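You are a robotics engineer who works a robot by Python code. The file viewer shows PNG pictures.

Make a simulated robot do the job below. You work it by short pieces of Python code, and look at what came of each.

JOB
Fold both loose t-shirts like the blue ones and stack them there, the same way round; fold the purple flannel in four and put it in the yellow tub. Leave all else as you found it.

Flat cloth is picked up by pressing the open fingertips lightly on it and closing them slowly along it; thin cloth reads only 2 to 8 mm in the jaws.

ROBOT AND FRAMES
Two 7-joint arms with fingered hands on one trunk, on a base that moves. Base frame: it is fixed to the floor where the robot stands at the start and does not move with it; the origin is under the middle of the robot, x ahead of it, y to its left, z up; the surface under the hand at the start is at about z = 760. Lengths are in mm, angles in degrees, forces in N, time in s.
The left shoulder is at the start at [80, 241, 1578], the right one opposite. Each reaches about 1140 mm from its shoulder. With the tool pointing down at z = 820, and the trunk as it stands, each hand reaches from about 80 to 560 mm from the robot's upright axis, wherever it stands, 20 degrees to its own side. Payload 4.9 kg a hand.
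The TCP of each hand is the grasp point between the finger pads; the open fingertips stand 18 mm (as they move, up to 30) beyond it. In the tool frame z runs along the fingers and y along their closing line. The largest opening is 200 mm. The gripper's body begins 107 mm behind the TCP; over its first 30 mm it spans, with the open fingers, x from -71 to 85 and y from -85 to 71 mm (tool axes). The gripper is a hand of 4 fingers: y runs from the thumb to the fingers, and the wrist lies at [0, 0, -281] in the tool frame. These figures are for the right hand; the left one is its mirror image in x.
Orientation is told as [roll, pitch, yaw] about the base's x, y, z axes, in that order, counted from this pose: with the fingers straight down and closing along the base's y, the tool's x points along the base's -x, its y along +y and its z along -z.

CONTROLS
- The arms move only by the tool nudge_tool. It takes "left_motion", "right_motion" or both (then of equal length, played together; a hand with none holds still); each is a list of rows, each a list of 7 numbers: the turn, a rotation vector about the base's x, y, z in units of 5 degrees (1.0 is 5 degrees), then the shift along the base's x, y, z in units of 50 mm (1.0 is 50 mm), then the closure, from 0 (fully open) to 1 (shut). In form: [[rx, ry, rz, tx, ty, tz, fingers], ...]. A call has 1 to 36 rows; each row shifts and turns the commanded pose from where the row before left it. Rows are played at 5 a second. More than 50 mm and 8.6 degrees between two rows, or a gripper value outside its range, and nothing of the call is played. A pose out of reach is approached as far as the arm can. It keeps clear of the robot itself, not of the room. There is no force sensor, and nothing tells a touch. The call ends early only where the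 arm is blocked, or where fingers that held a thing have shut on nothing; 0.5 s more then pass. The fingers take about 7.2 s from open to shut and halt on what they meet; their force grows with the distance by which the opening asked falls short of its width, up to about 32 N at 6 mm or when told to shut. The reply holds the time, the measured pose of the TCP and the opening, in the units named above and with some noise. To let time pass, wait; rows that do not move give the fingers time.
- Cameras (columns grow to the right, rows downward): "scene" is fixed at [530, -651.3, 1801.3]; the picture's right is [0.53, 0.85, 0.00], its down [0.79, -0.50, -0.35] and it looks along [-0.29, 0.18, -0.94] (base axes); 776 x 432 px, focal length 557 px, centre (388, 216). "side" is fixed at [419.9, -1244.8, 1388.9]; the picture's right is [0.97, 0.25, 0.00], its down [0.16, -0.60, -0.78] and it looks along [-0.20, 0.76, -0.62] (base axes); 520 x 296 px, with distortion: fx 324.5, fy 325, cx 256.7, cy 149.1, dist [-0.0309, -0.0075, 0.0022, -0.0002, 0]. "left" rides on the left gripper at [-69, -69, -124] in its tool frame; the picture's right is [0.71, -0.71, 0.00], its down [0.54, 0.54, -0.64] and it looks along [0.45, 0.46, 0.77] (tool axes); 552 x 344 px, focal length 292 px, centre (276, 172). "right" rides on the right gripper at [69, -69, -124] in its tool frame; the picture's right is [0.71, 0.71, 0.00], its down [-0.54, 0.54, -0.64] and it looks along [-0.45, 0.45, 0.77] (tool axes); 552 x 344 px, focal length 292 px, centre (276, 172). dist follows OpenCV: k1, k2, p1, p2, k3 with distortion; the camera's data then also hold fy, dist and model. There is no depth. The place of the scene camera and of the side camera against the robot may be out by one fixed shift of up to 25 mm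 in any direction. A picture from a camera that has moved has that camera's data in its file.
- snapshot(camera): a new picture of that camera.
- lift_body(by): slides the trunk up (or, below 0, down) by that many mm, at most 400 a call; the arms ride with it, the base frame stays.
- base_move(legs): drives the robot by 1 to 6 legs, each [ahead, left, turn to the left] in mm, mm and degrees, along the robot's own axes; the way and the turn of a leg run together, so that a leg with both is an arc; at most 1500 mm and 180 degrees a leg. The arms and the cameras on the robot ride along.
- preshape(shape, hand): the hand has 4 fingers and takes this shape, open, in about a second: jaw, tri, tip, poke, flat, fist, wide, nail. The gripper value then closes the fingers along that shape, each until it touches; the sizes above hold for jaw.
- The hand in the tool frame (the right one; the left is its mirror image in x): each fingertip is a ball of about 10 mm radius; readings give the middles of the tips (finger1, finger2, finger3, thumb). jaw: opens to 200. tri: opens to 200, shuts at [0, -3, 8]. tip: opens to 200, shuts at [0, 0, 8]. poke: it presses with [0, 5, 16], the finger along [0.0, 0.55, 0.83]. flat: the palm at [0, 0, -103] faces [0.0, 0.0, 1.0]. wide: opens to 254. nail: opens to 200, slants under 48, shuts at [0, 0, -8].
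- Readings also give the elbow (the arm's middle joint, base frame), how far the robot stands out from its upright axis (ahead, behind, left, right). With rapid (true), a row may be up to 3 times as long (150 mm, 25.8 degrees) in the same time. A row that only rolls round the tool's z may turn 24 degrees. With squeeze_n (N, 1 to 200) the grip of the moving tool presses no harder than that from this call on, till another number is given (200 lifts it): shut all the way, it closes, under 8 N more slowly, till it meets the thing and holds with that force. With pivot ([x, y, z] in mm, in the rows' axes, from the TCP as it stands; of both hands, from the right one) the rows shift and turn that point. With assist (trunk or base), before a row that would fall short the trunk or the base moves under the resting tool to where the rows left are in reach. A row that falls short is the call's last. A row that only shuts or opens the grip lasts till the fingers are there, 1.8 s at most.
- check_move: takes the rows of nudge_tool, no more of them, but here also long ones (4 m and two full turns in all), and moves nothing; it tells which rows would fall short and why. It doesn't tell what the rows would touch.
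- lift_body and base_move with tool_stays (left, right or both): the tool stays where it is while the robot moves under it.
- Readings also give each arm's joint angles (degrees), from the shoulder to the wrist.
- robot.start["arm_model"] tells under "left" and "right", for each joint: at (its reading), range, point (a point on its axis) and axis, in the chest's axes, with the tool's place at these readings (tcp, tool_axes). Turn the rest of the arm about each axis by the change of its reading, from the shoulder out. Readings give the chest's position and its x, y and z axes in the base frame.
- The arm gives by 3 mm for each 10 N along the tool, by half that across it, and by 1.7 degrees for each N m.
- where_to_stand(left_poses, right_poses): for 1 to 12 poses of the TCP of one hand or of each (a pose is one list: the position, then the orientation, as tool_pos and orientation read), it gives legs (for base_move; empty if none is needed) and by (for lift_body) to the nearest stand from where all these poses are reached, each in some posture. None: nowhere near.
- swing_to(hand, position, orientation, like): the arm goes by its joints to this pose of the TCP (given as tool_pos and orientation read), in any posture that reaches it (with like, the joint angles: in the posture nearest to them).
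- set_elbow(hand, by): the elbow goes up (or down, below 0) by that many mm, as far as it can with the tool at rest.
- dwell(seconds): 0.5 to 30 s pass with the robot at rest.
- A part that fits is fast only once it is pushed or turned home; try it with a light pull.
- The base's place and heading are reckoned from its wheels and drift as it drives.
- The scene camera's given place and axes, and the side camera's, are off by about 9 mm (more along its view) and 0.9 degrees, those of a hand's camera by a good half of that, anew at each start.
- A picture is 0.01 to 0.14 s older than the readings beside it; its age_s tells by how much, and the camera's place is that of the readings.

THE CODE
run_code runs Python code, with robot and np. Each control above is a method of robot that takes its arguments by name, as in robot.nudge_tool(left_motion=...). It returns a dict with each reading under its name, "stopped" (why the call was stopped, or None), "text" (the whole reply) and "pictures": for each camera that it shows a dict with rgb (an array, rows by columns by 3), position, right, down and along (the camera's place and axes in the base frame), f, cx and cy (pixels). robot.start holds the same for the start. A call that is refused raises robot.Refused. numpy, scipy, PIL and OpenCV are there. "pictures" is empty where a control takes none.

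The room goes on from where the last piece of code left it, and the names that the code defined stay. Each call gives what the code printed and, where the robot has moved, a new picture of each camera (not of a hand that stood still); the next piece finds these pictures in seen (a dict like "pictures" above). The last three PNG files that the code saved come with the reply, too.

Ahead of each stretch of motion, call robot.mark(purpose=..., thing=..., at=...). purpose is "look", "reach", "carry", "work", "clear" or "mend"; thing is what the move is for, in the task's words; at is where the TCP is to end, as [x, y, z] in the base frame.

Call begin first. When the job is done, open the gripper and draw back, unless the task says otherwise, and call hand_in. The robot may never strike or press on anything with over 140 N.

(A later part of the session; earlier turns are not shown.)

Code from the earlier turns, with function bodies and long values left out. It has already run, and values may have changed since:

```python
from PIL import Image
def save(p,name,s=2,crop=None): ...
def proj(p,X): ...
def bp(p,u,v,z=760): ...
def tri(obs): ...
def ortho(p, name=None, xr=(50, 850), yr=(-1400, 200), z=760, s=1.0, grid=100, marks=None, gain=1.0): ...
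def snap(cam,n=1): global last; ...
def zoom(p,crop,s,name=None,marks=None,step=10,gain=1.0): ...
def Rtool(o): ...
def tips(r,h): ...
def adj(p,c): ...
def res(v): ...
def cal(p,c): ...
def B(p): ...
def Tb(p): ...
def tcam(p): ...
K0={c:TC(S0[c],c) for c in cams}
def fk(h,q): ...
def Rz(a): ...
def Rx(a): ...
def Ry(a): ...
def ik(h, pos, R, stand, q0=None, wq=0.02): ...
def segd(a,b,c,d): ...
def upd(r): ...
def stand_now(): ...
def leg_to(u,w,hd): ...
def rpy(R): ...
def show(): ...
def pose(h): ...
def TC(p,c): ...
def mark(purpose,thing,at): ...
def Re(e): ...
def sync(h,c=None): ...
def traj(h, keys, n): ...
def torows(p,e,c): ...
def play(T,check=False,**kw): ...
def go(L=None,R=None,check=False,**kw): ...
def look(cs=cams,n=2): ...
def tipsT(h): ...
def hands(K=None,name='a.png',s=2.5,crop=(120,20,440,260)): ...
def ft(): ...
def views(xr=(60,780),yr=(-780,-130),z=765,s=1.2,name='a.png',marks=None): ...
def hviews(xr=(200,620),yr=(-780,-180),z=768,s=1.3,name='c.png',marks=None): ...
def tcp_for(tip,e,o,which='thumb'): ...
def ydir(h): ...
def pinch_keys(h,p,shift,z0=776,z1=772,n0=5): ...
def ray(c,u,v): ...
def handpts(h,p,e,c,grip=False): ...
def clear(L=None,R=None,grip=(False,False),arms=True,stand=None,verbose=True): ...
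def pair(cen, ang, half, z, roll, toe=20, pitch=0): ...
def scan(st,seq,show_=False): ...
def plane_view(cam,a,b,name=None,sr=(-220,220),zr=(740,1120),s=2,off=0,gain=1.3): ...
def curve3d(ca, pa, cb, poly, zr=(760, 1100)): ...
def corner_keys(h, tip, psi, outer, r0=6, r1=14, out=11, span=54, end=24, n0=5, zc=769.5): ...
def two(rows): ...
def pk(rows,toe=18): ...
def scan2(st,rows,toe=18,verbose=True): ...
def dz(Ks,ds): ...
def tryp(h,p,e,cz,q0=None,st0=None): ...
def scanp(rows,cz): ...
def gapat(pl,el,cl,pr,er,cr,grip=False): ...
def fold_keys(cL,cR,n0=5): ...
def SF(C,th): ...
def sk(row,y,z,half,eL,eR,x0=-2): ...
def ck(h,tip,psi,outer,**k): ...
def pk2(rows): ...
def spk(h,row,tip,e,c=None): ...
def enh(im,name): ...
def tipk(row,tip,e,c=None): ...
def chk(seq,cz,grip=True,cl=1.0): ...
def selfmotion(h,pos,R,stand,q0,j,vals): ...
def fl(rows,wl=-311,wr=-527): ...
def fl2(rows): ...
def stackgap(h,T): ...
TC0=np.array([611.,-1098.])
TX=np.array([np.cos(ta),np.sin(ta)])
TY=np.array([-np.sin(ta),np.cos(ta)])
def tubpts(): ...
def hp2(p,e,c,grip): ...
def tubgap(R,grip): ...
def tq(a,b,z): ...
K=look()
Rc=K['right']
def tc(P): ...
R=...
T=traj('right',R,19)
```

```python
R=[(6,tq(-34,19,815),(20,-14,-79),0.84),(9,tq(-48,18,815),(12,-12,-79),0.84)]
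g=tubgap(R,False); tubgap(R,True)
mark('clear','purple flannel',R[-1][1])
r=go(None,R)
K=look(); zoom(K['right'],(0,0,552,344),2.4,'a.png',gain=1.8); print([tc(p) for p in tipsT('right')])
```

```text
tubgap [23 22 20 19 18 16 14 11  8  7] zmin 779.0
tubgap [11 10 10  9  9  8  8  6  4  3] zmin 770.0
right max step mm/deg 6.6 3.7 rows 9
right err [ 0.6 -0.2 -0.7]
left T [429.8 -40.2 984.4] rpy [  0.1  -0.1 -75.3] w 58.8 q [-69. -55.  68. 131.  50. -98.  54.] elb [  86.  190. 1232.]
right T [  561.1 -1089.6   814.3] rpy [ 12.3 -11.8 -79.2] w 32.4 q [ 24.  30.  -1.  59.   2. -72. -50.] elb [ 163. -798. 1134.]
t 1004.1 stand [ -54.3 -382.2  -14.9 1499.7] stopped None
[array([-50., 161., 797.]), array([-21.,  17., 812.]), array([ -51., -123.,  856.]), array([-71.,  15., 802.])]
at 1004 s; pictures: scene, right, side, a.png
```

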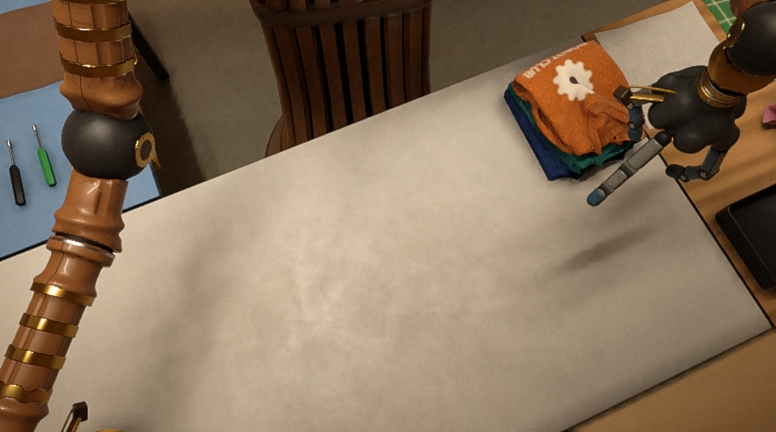

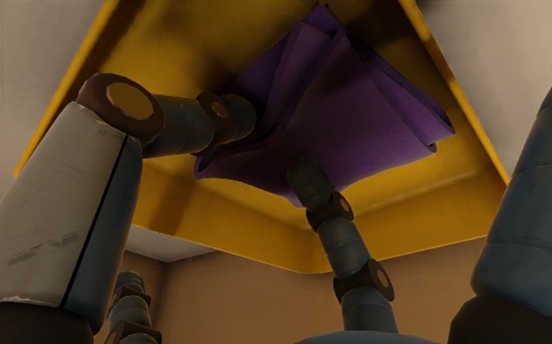

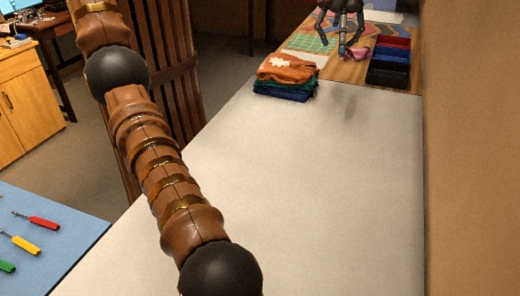

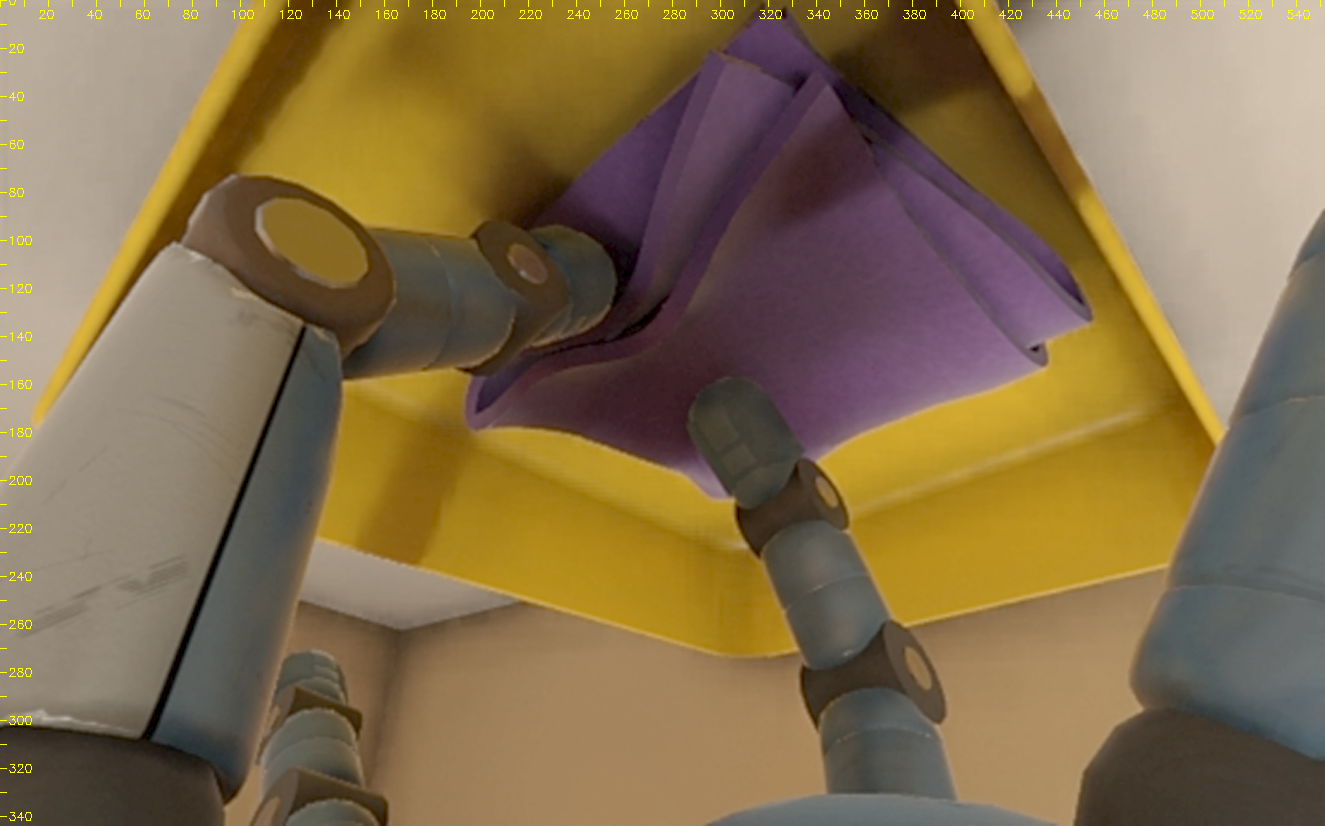

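```python
R=[(3,tq(-62,17,822),(3,-10,-79),0.82),(6,tq(-82,17,850),(0,-7,-79),0.78),(11,tq(-125,30,915),(0,-2,-79),0.68),(15,tq(-150,60,945),(0,0,-79),0.6)]
g=tubgap(R,False); o=clear(None,R)
if g.min()>4 and o[:,4:6].max()<2:
    mark('clear','purple flannel',R[-1][1])
    r=go(None,R)
    K=look(); zoom(K['right'],(0,0,552,344),2.4,'a.png',gain=1.6)
    ortho(K['right'],'b.png',xr=(430,800),yr=(-1280,-930),z=774,s=2.5,grid=50,gain=1.5)
```

```text
tubgap [  7   8  12  15  17  19  20  25  36  51  67  80  93 103 108 111] zmin 786.0
gap [456 456 457 458 459 459 459 460 460 460 460 460 460 459 458 458]
zmin 965.0 784.0
ikerr 0.0 0.0 L j6 -98.0 -98.0 j7 53.0 53.0 R j6 -110.0 -72.0 j7 -52.0 -46.0
right max step mm/deg 17.3 4.1 rows 15
right err [ 0.1 -0.  -1.4]
left T [429.8 -40.2 984.4] rpy [  0.1  -0.1 -75.3] w 58.8 q [-69. -55.  68. 131.  50. -98.  54.] elb [  86.  190. 1232.]
right T [  452.5 -1067.2   943.6] rpy [  0.   -0.3 -79.4] w 78.4 q [  27.   29.   -1.   81.    0. -109.  -52.] elb [ 147. -805. 1128.]
t 1007.7 stand [ -54.3 -382.2  -14.9 1499.7] stopped None
at 1008 s; pictures: scene, right, side, a.png, b.png
```

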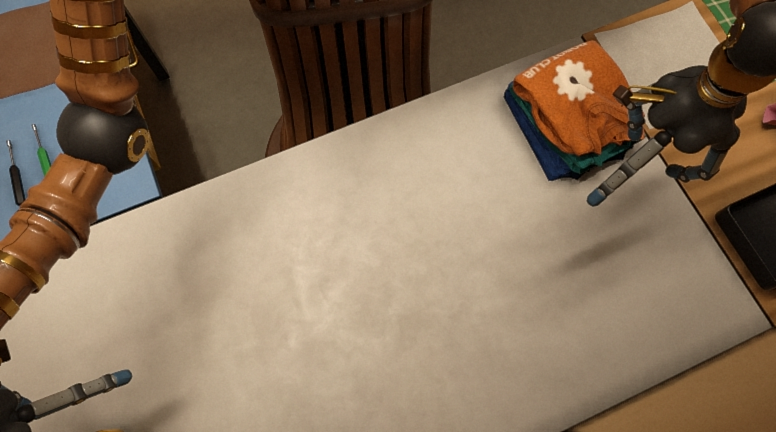

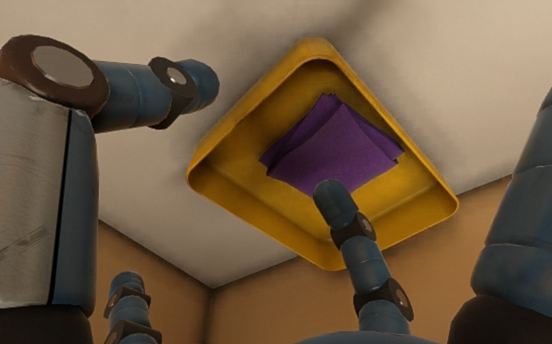

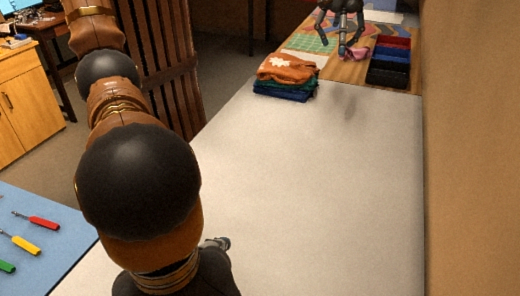

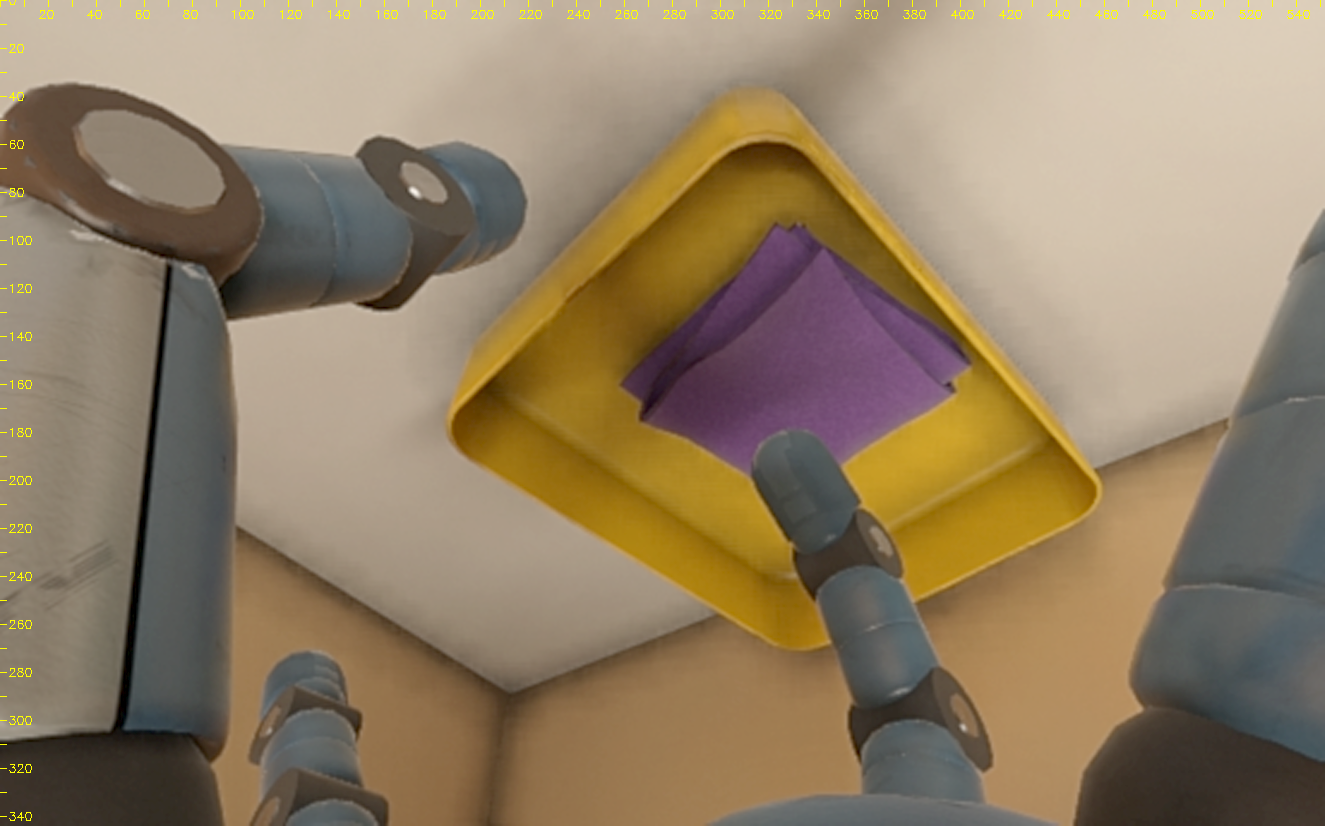

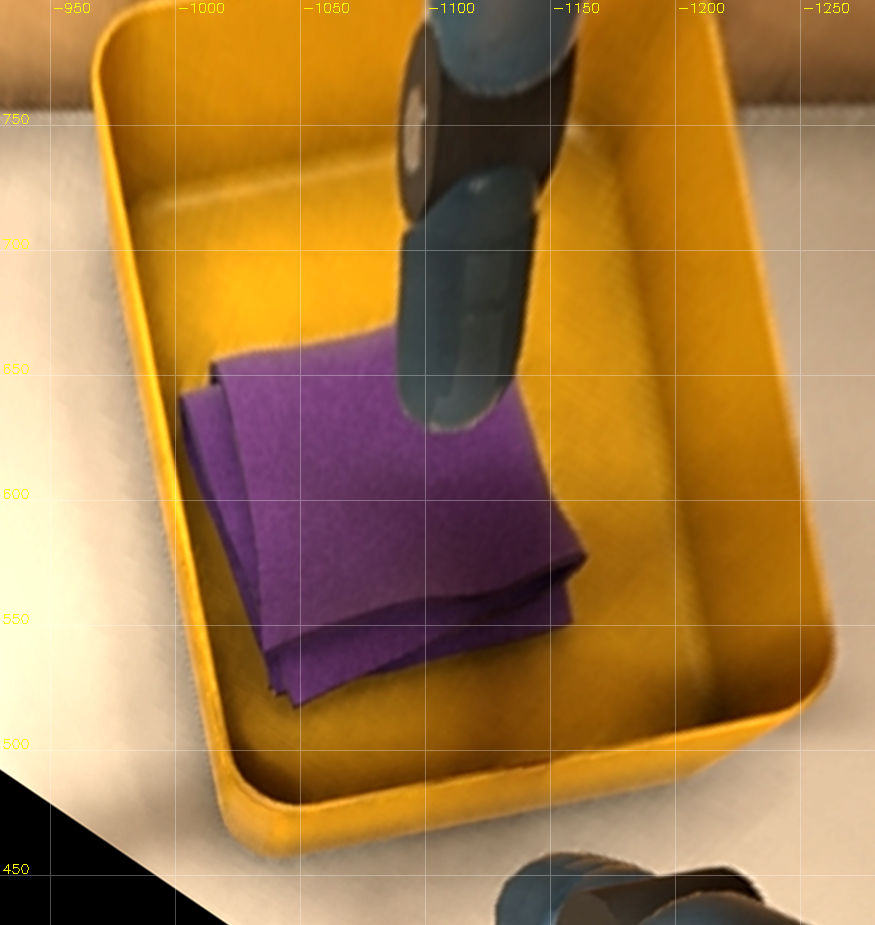

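```python
K=look(n=3)
k0=K0['scene']
try:
    A=ortho(k0,None,xr=(80,480),yr=(-220,160),z=800,s=2,grid=50,gain=1.4)
except Exception as ex:
    print(ex); A=None
Bm=ortho(K['scene'],None,xr=(80,480),yr=(-220,160),z=800,s=2,grid=50,gain=1.4)
Image.fromarray(np.hstack([A,Bm])).save('a.png')
Image.fromarray(np.hstack([zoom(K0['side'],(240,35,335,110),8,gain=1.6),zoom(K['side'],(240,35,335,110),8,gain=1.6)])).save('b.png')
Image.fromarray(np.vstack([K0['scene']['rgb'],K['scene']['rgb']])).resize((1164,1296)).save('c.png')
print(k0['position'],K['scene']['position'])
```

```text
[ 619.8 -587.4 1796.5] [ 619.9 -587.3 1796.5]
at 1008 s; pictures: a.png, b.png, c.png
```

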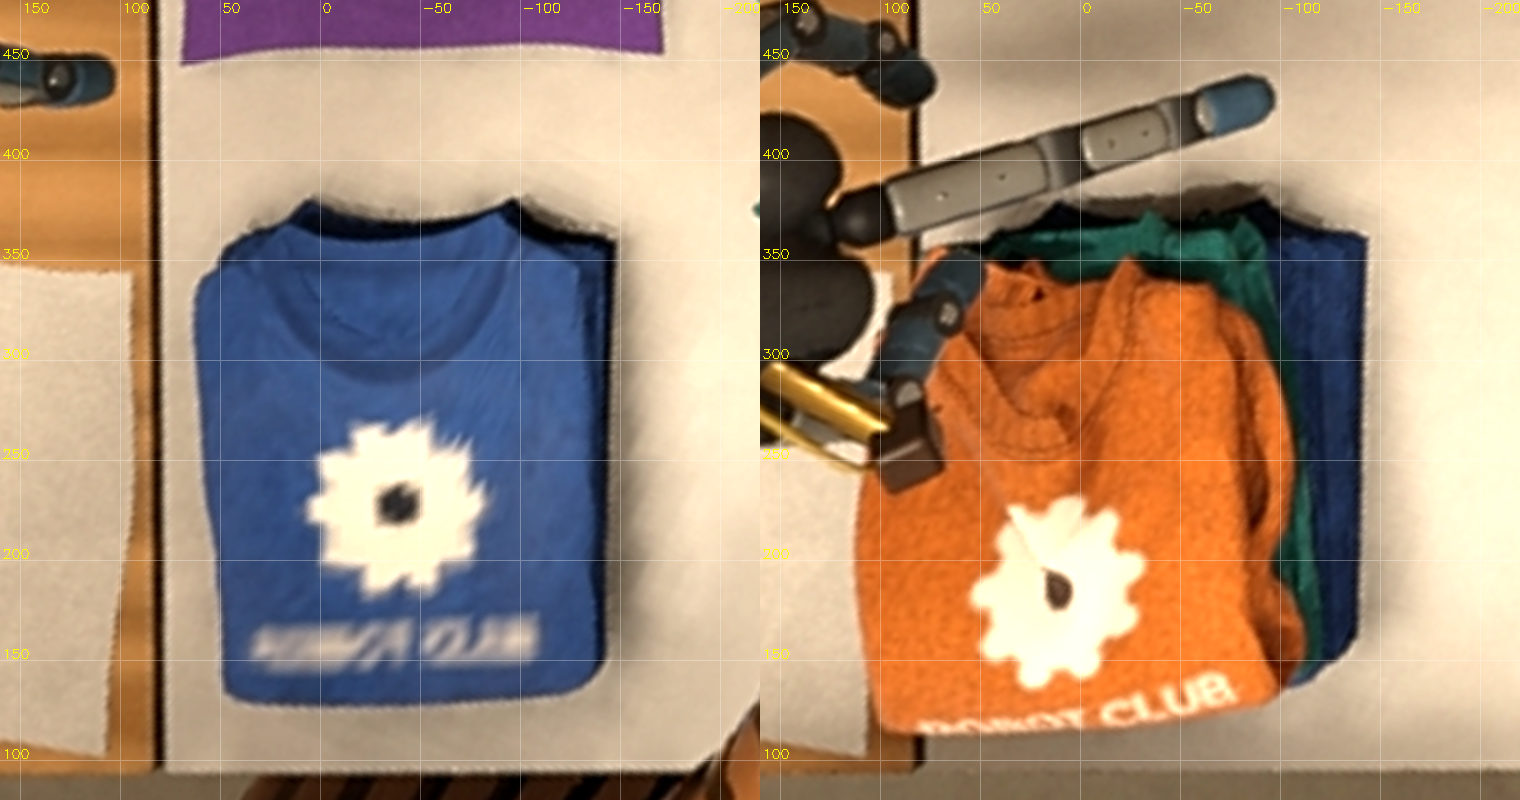

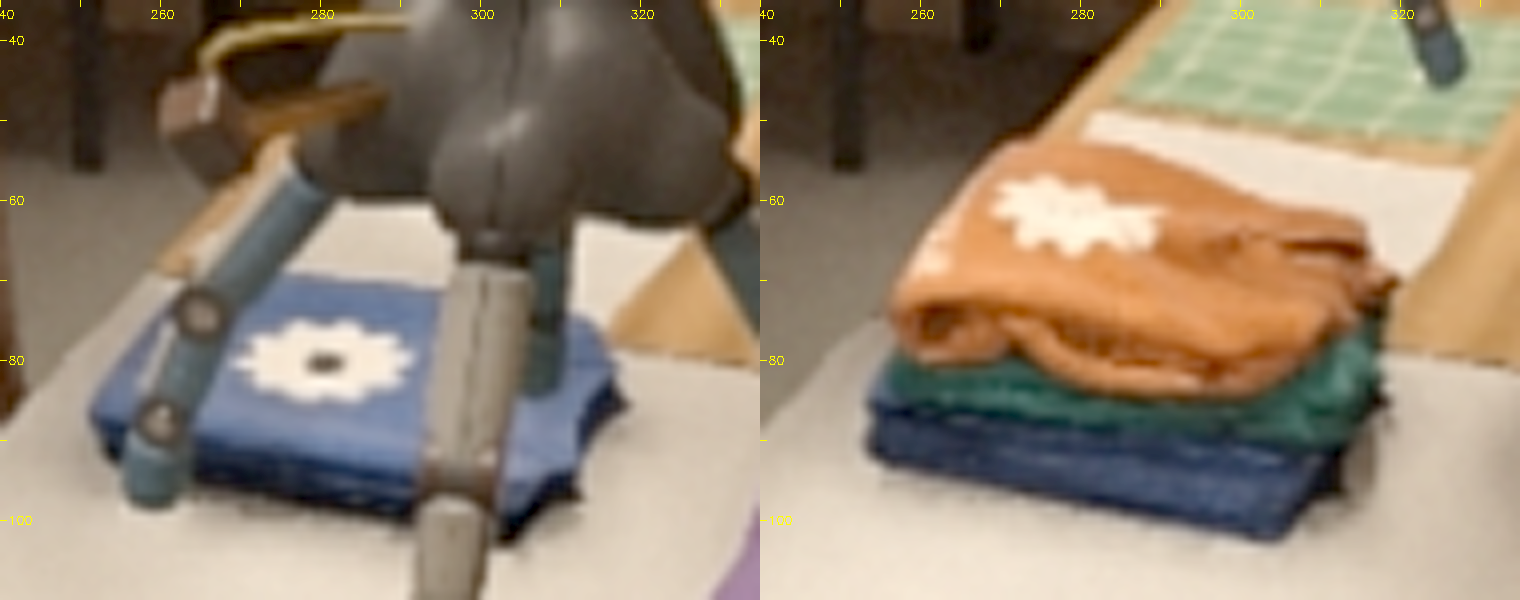

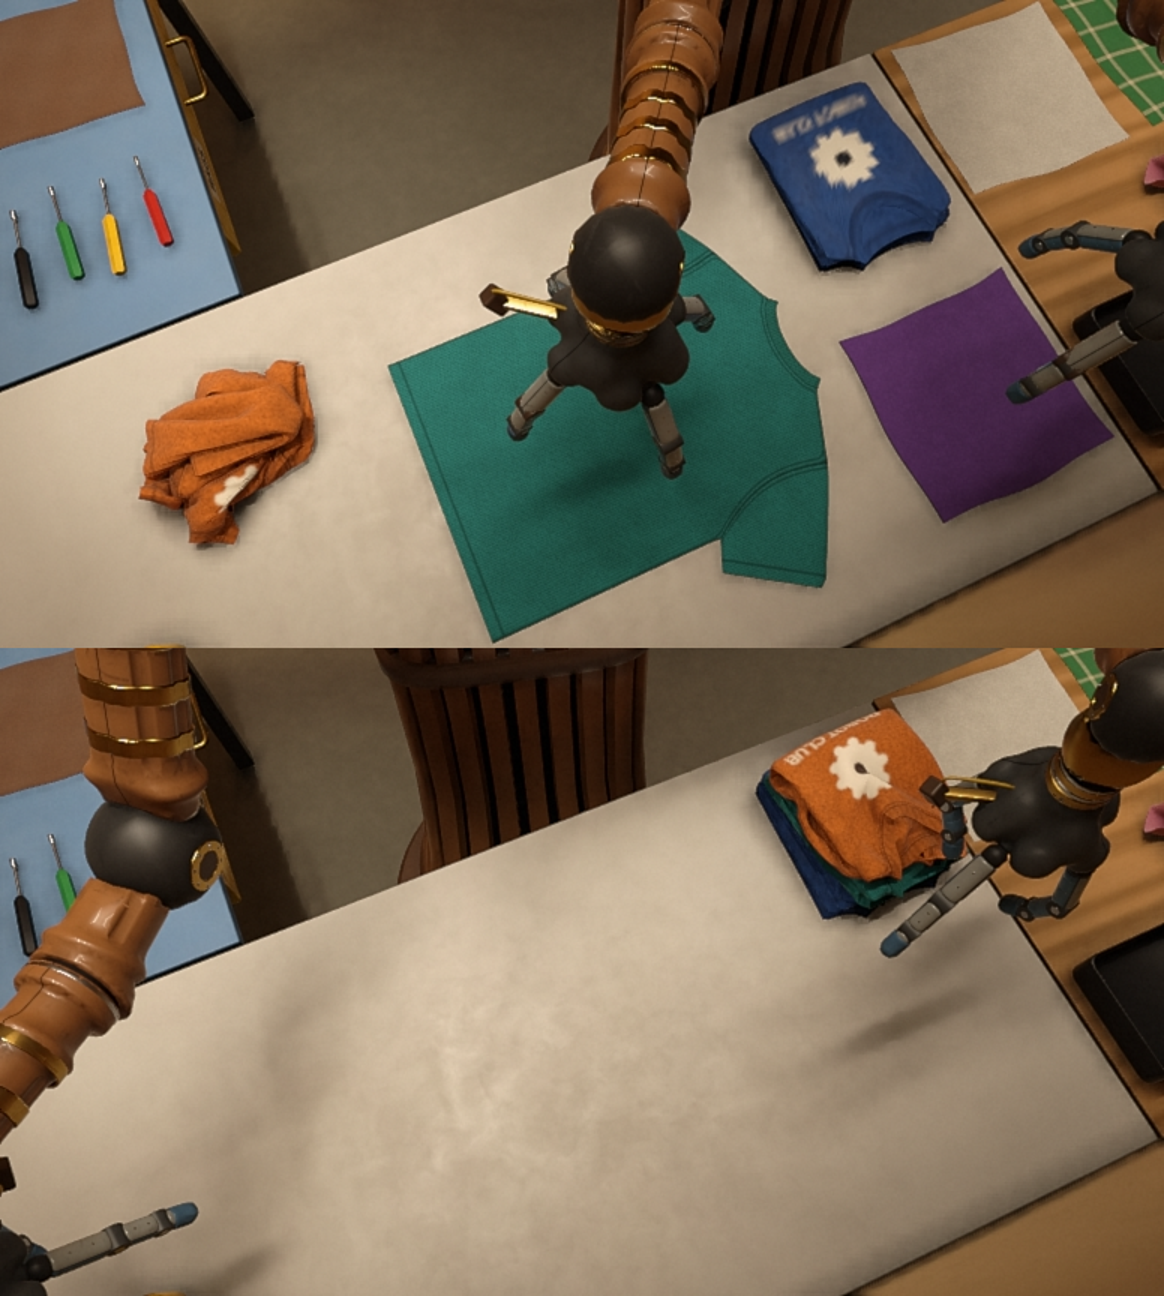

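```python
Sc,Sd,Lc=K['scene'],K['side'],K['left']
zoom(Sc,(495,30,665,190),6,'a.png',gain=1.5)
zoom(Sd,(245,45,325,108),13,'b.png',gain=1.6)
zoom(Lc,(280,0,552,200),4,'c.png',gain=1.6)
print('blue gear',tri([(K0['scene'],562.5,105.5),(K0['side'],280.6,80.3)]))
print('orange gear',tri([(Sc,573.5,80),(Sd,278.5,61.5)]))
```

```text
blue gear (array([224.3, -34.4, 792.8]), [0.03219174408195079, 0.03219174408208601])
orange gear (array([212.4, -29.8, 868.9]), [1.5299952203314735, 1.5299952203314218])
at 1008 s; pictures: a.png, b.png, c.png
```

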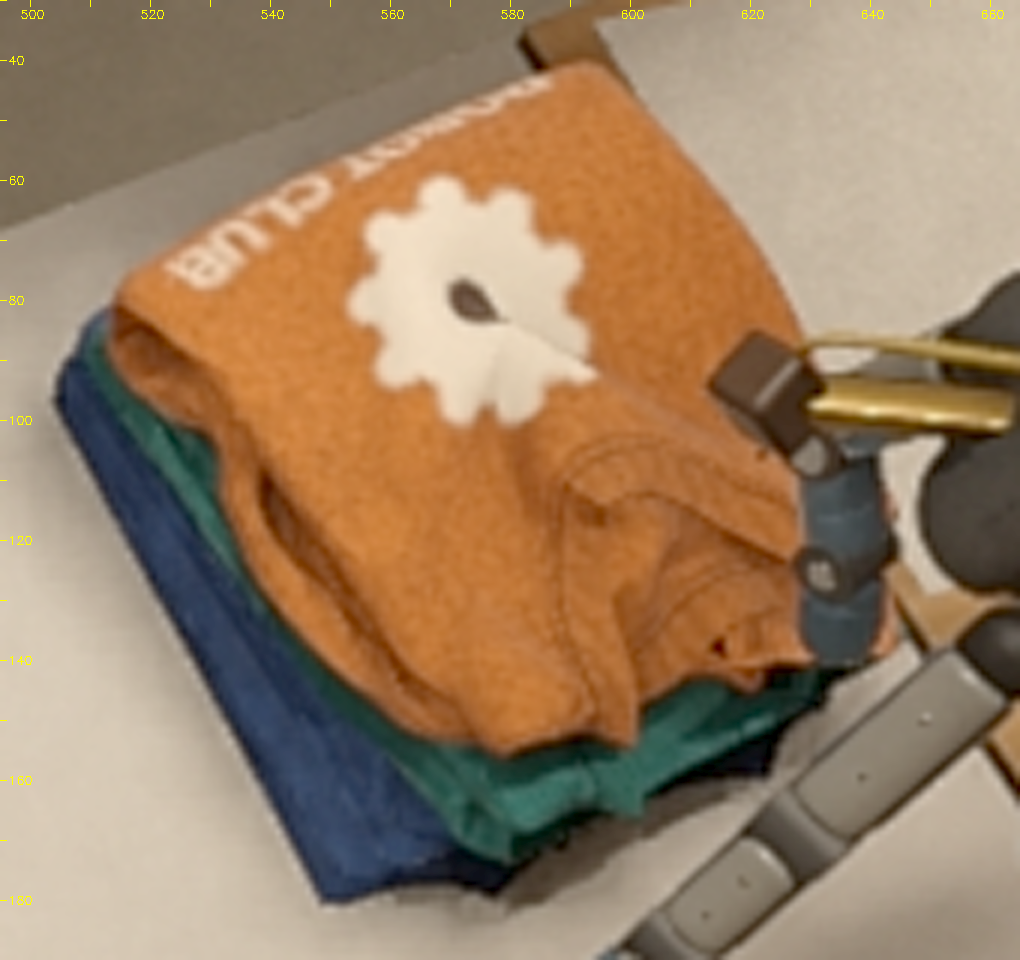

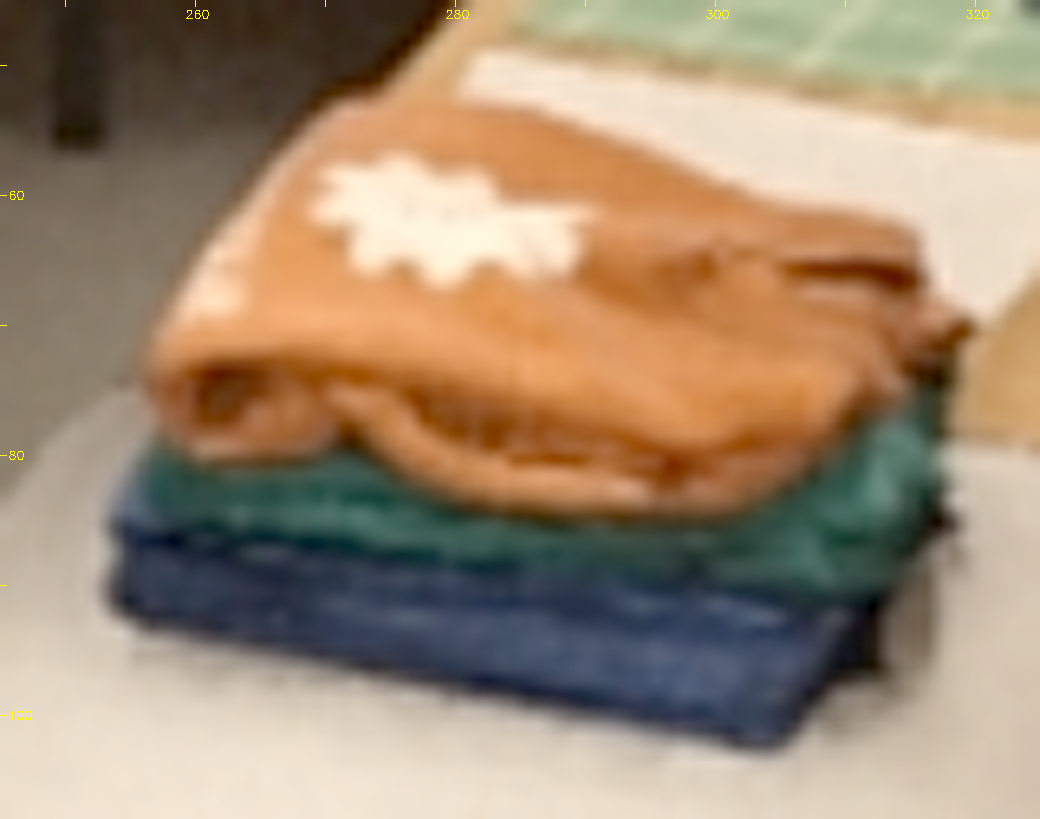

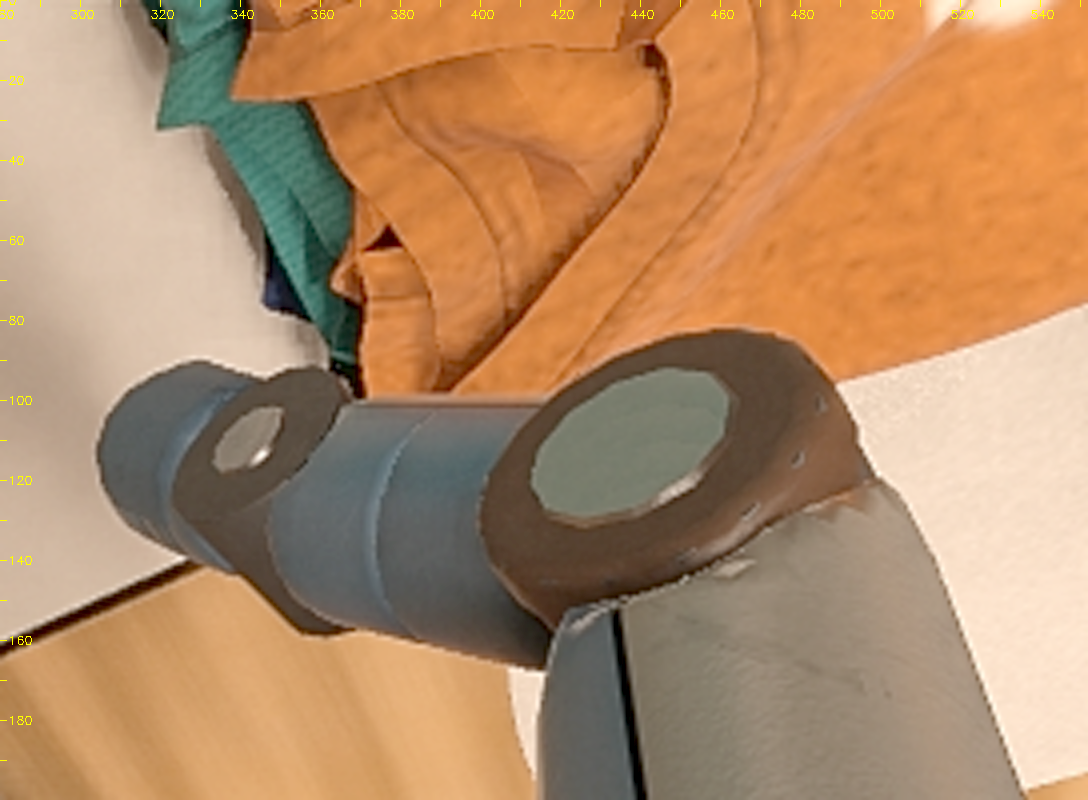

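```python
def atw(p,x,y,w): d=ray(p,x,y); return p['position']+d*(w-p['position'][1])/d[1]
print('left silhouette',[atw(Sd,x,y,50).round()[[0,2]] for x,y in[(269,54),(275,52.8),(283,53),(291,55),(299,58.5),(306,61),(314,61.5)]])
print('right edge',[atw(Sd,x,y,-120).round()[[0,2]] for x,y in[(256.5,74),(262,72),(262,80),(271,75),(271,79),(282,84),(282,76),(262,86),(262,92)]])
for cz in(1500,1600,1690):
    for e in[(0,-8,0),(-8,-8,0),(8,-8,0)]: print(e,tryp('left',(205,-30,860),e,cz))
for cz in(1500,):
    for e in[(0,-8,0),(5,-8,0)]: print(e,tryp('right',(205,-30,860),e,cz))
```

```text
left silhouette [array([142., 860.]), array([168., 869.]), array([203., 874.]), array([237., 870.]), array([272., 860.]), array([302., 854.]), array([335., 857.])]
right edge [array([154., 845.]), array([176., 857.]), array([177., 824.]), array([213., 851.]), array([213., 835.]), array([258., 822.]), array([256., 855.]), array([177., 799.]), array([177., 773.])]
(0, -8, 0) l (205, -30, 860) cz1500 err 0 q [-12 -60  27 137  22 -72  99] elb [-232   14 1245]
(-8, -8, 0) l (205, -30, 860) cz1500 err 0 q [-12 -61  32 134  36 -71  92] elb [-233   19 1249]
(8, -8, 0) l (205, -30, 860) cz1500 err 0 q [-14 -60  22 138   9 -75 107] elb [-225   20 1240]
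(0, -8, 0) l (205, -30, 860) cz1600 err 0 q [-13 -55  23 122  19 -63  98] elb [-209    5 1312]
(-8, -8, 0) l (205, -30, 860) cz1600 err 0 q [-14 -56  28 120  33 -61  89] elb [-207   14 1316]
(8, -8, 0) l (205, -30, 860) cz1600 err 0 q [-15 -55  18 123   5 -65 108] elb [-203    8 1308]
(0, -8, 0) l (205, -30, 860) cz1690 err 0 q [-14 -49  21 108  17 -54  97] elb [-179   -6 1368]
(-8, -8, 0) l (205, -30, 860) cz1690 err 0 q [-16 -50  26 105  32 -53  86] elb [-175    6 1371]
(8, -8, 0) l (205, -30, 860) cz1690 err 0 q [-15 -49  17 109   3 -56 109] elb [-174   -6 1364]
(0, -8, 0) r (205, -30, 860) cz1500 err 0 q [-64  28 -35  74   8 -97  -8] elb [ 103 -440 1122]
(5, -8, 0) r (205, -30, 860) cz1500 err 0 q [-60  25 -37  79   8 -93  -9] elb [ 101 -463 1110]
at 1008 s; pictures: none, as the robot has not moved
```

```python
e=(-2,-7,0)
L=[tipk(7,(320,-28,965),(0,-3,-38),0.62),tipk(14,(203,-18,915),e,0.56),tipk(18,(201,-18,865),e,0.56),tipk(22,(198,-18,843),e,0.56),(25,None,None,None)]
R=[(20,(340,-800,960),(0,0,-70),0.1),(25,None,None,0.0)]
o=clear(L,R)
T=traj('left',L,25)
for i in(4,7,10,12,14,18,22):
    P=hp2(T[0][i],T[1][i],T[2][i],False); m=(P[:,0]>130)&(P[:,0]<385)&(P[:,1]>-130)&(P[:,1]<80); print(i,(P[m,2]-P[m,3]).min().round(),[(T[0][i]+Re(T[1][i])@np.array([s*146,0,-13])).round() for s in(1,-1)])
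r=go(L,R,check=True)
```

```text
gap [458 457 456 453 449 445 440 446 445 443 440 435 431 428 427 427 427 427 427 427 427 427 426 426 426 426]
zmin 829.0 925.0
ikerr 0.0 0.1 L j6 -99.0 -72.0 j7 53.0 95.0 R j6 -114.0 -110.0 j7 -52.0 -10.0
4 961.0 [array([301.,  90., 990.]), array([ 457., -157.,  997.])]
7 954.0 [array([204.,  62., 978.]), array([ 434., -117.,  994.])]
10 938.0 [array([119.,  23., 958.]), array([396., -66., 983.])]
12 921.0 [array([ 74.,  -5., 938.]), array([363., -32., 970.])]
14 902.0 [array([ 56., -17., 918.]), array([345., -17., 954.])]
18 852.0 [array([ 54., -17., 868.]), array([343., -17., 904.])]
22 830.0 [array([ 51., -17., 846.]), array([340., -17., 882.])]
left max step mm/deg 23.1 7.2 rows 25
right max step mm/deg 21.7 0.7 rows 25
every row is in reach
left fingertips at the last pose, as now bent (base frame): [[335.0, -68.0, 881.0], [199.0, -10.0, 841.0], [48.0, -29.0, 845.0], [188.0, -88.0, 843.0]]
right fingertips at the last pose, as now bent (base frame): [[200.0, -702.0, 972.0], [279.0, -833.0, 951.0], [260.0, -986.0, 972.0], [181.0, -854.0, 951.0]]
at 1008 s; pictures: scene, side
```

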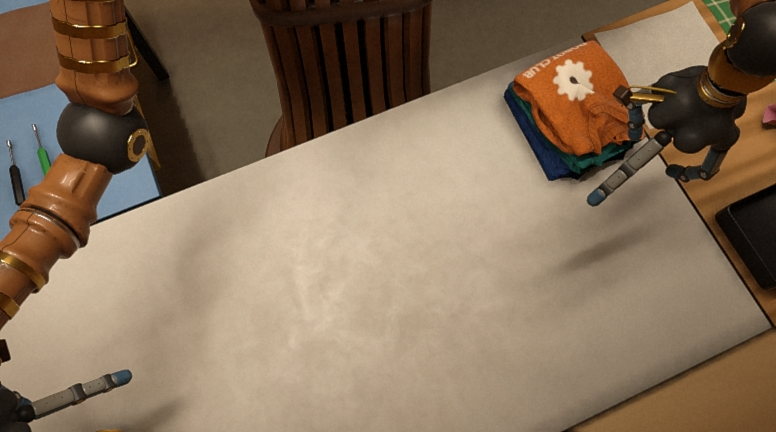

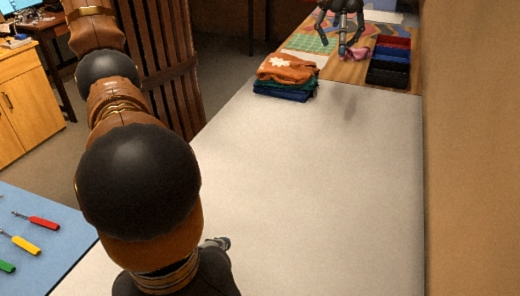

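```python
R=[(20,(360,-830,975),(14,0,-70),0.1),(25,None,None,0.0)]
o=clear(L,R)
mark('work','orange t-shirt',L[3][1])
r=go(L,R)
K=look(); zoom(K['side'],(245,35,325,108),12,'b.png',gain=1.6); zoom(K['left'],(0,0,552,344),2.2,'a.png',gain=1.5); print(tipsT('left'))
```

```text
gap [458 457 456 453 449 445 440 436 430 428 423 417 411 406 402 400 397 395 411 414 415 415 415 415 415 415]
zmin 829.0 925.0
ikerr 0.0 0.1 L j6 -99.0 -72.0 j7 53.0 95.0 R j6 -114.0 -107.0 j7 -52.0 -25.0
left max step mm/deg 23.1 7.2 rows 25
right max step mm/deg 19.2 1.2 rows 25
left err [-0.8 -1.2  0.6]
right err [-0.3 -0.1 -1.4]
left T [196.2 -18.9 851.5] rpy [-1.6 -6.8 -0.2] w 74.4 q [ -0. -54.  28. 135.  25. -78.  85.] elb [-242.  -63. 1209.]
right T [ 359.7 -830.1  973.6] rpy [ 13.8   0.2 -70.3] w 198.8 q [  20.   -0.   -2.  124.   12. -115.  -47.] elb [  -9. -657. 1053.]
t 1014.0 stand [ -54.3 -382.2  -14.9 1500. ] stopped None
[[329.7 -19.8 870.9]
 [196.9  25.2 843.5]
 [ 62.7 -18.4 839.7]
 [196.9 -65.1 844.2]]
at 1014 s; pictures: scene, right, left, side, b.png, a.png
```

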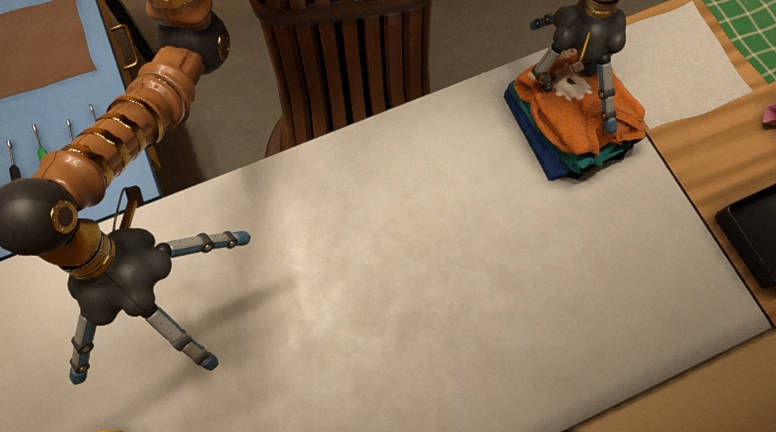

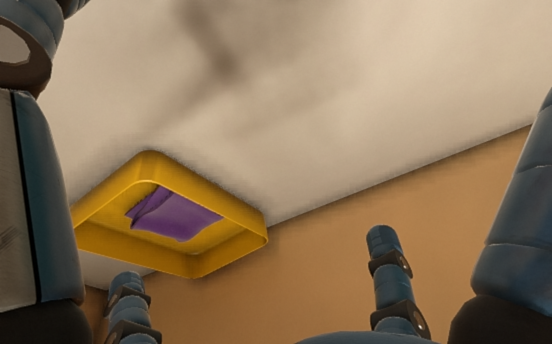

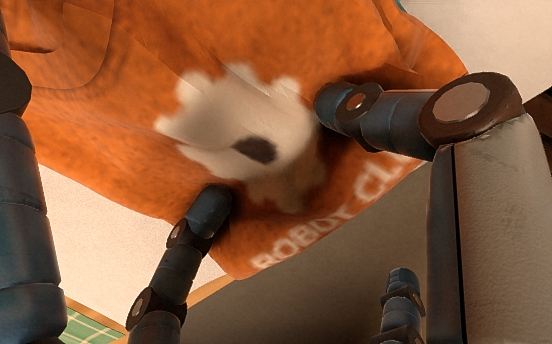

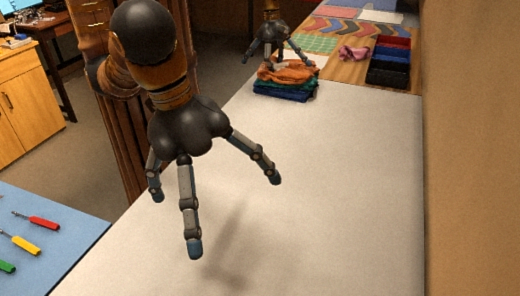

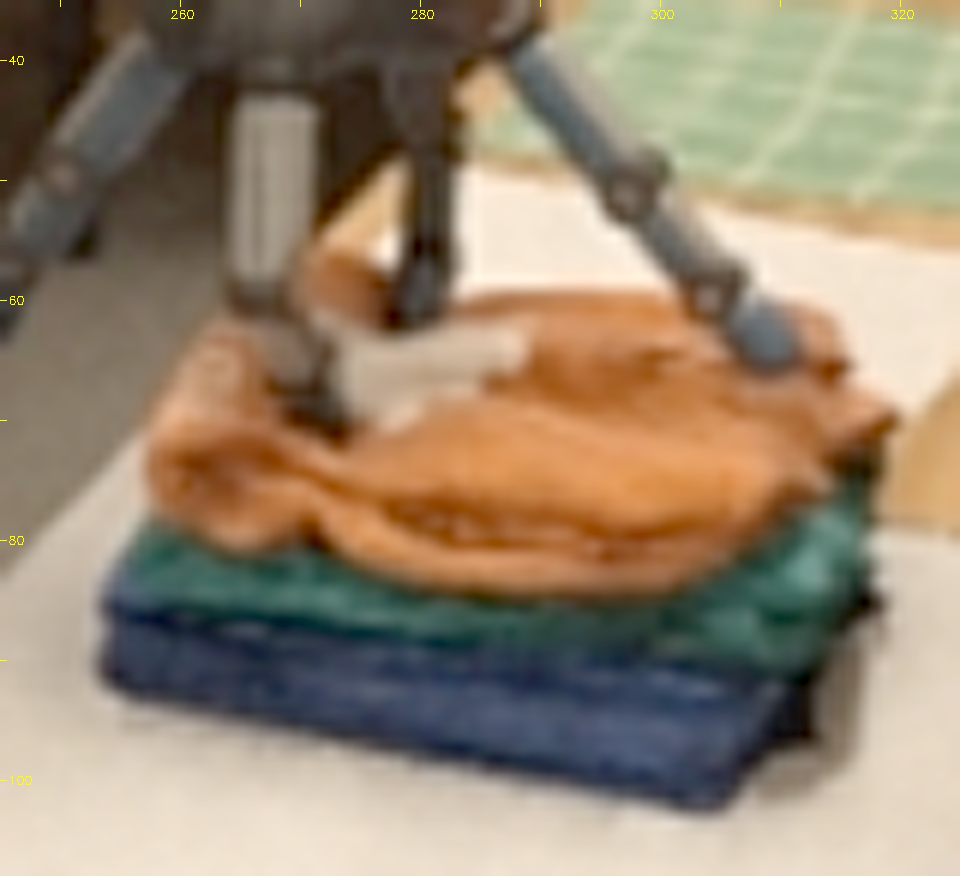

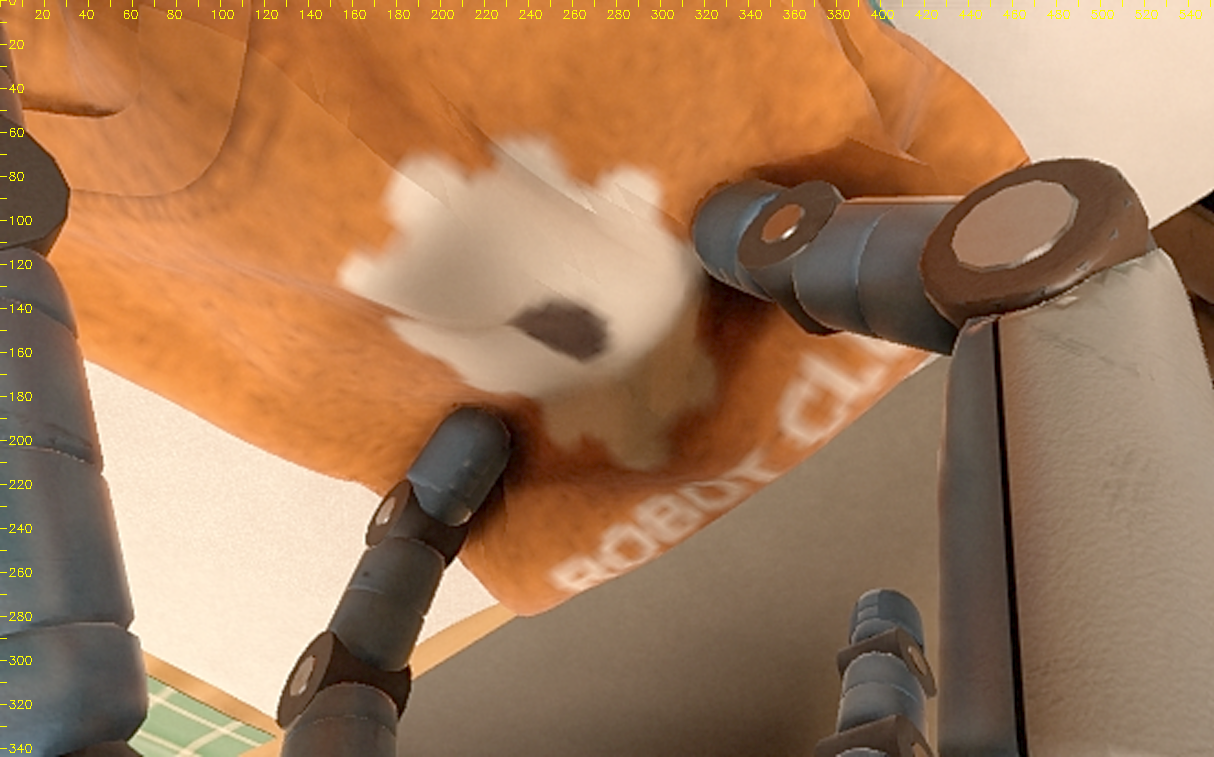

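```python
L=[tipk(6,(199,-18,900),(-2,-7,0),0.55),tipk(9,(203,-16,935),(-2,-6,0),0.52)]
mark('clear','orange t-shirt',L[-1][1])
r=go(L)
K=look(); zoom(K['side'],(245,35,325,108),12,'b.png',gain=1.6); zoom(K['left'],(0,0,552,344),2.2,'a.png',gain=1.5); print(tipsT('left'))
```

```text
left max step mm/deg 14.7 0.5 rows 9
left err [-0.3 -0.4 -1.3]
left T [201.9 -16.1 941.7] rpy [-1.9 -6.2 -0.2] w 96.0 q [ -2. -55.  35. 146.  30. -90.  88.] elb [-242.  -48. 1216.]
right T [ 359.7 -830.   973.6] rpy [ 13.8   0.2 -70.3] w 198.8 q [  20.   -0.   -2.  124.   12. -115.  -47.] elb [  -9. -656. 1053.]
t 1017.1 stand [ -54.3 -382.2  -14.9 1500.3] stopped None
[[345.2 -15.9 970.1]
 [203.3  39.9 932.6]
 [ 55.  -16.1 938.9]
 [202.4 -73.2 935.6]]
at 1017 s; pictures: scene, left, side, b.png, a.png
```

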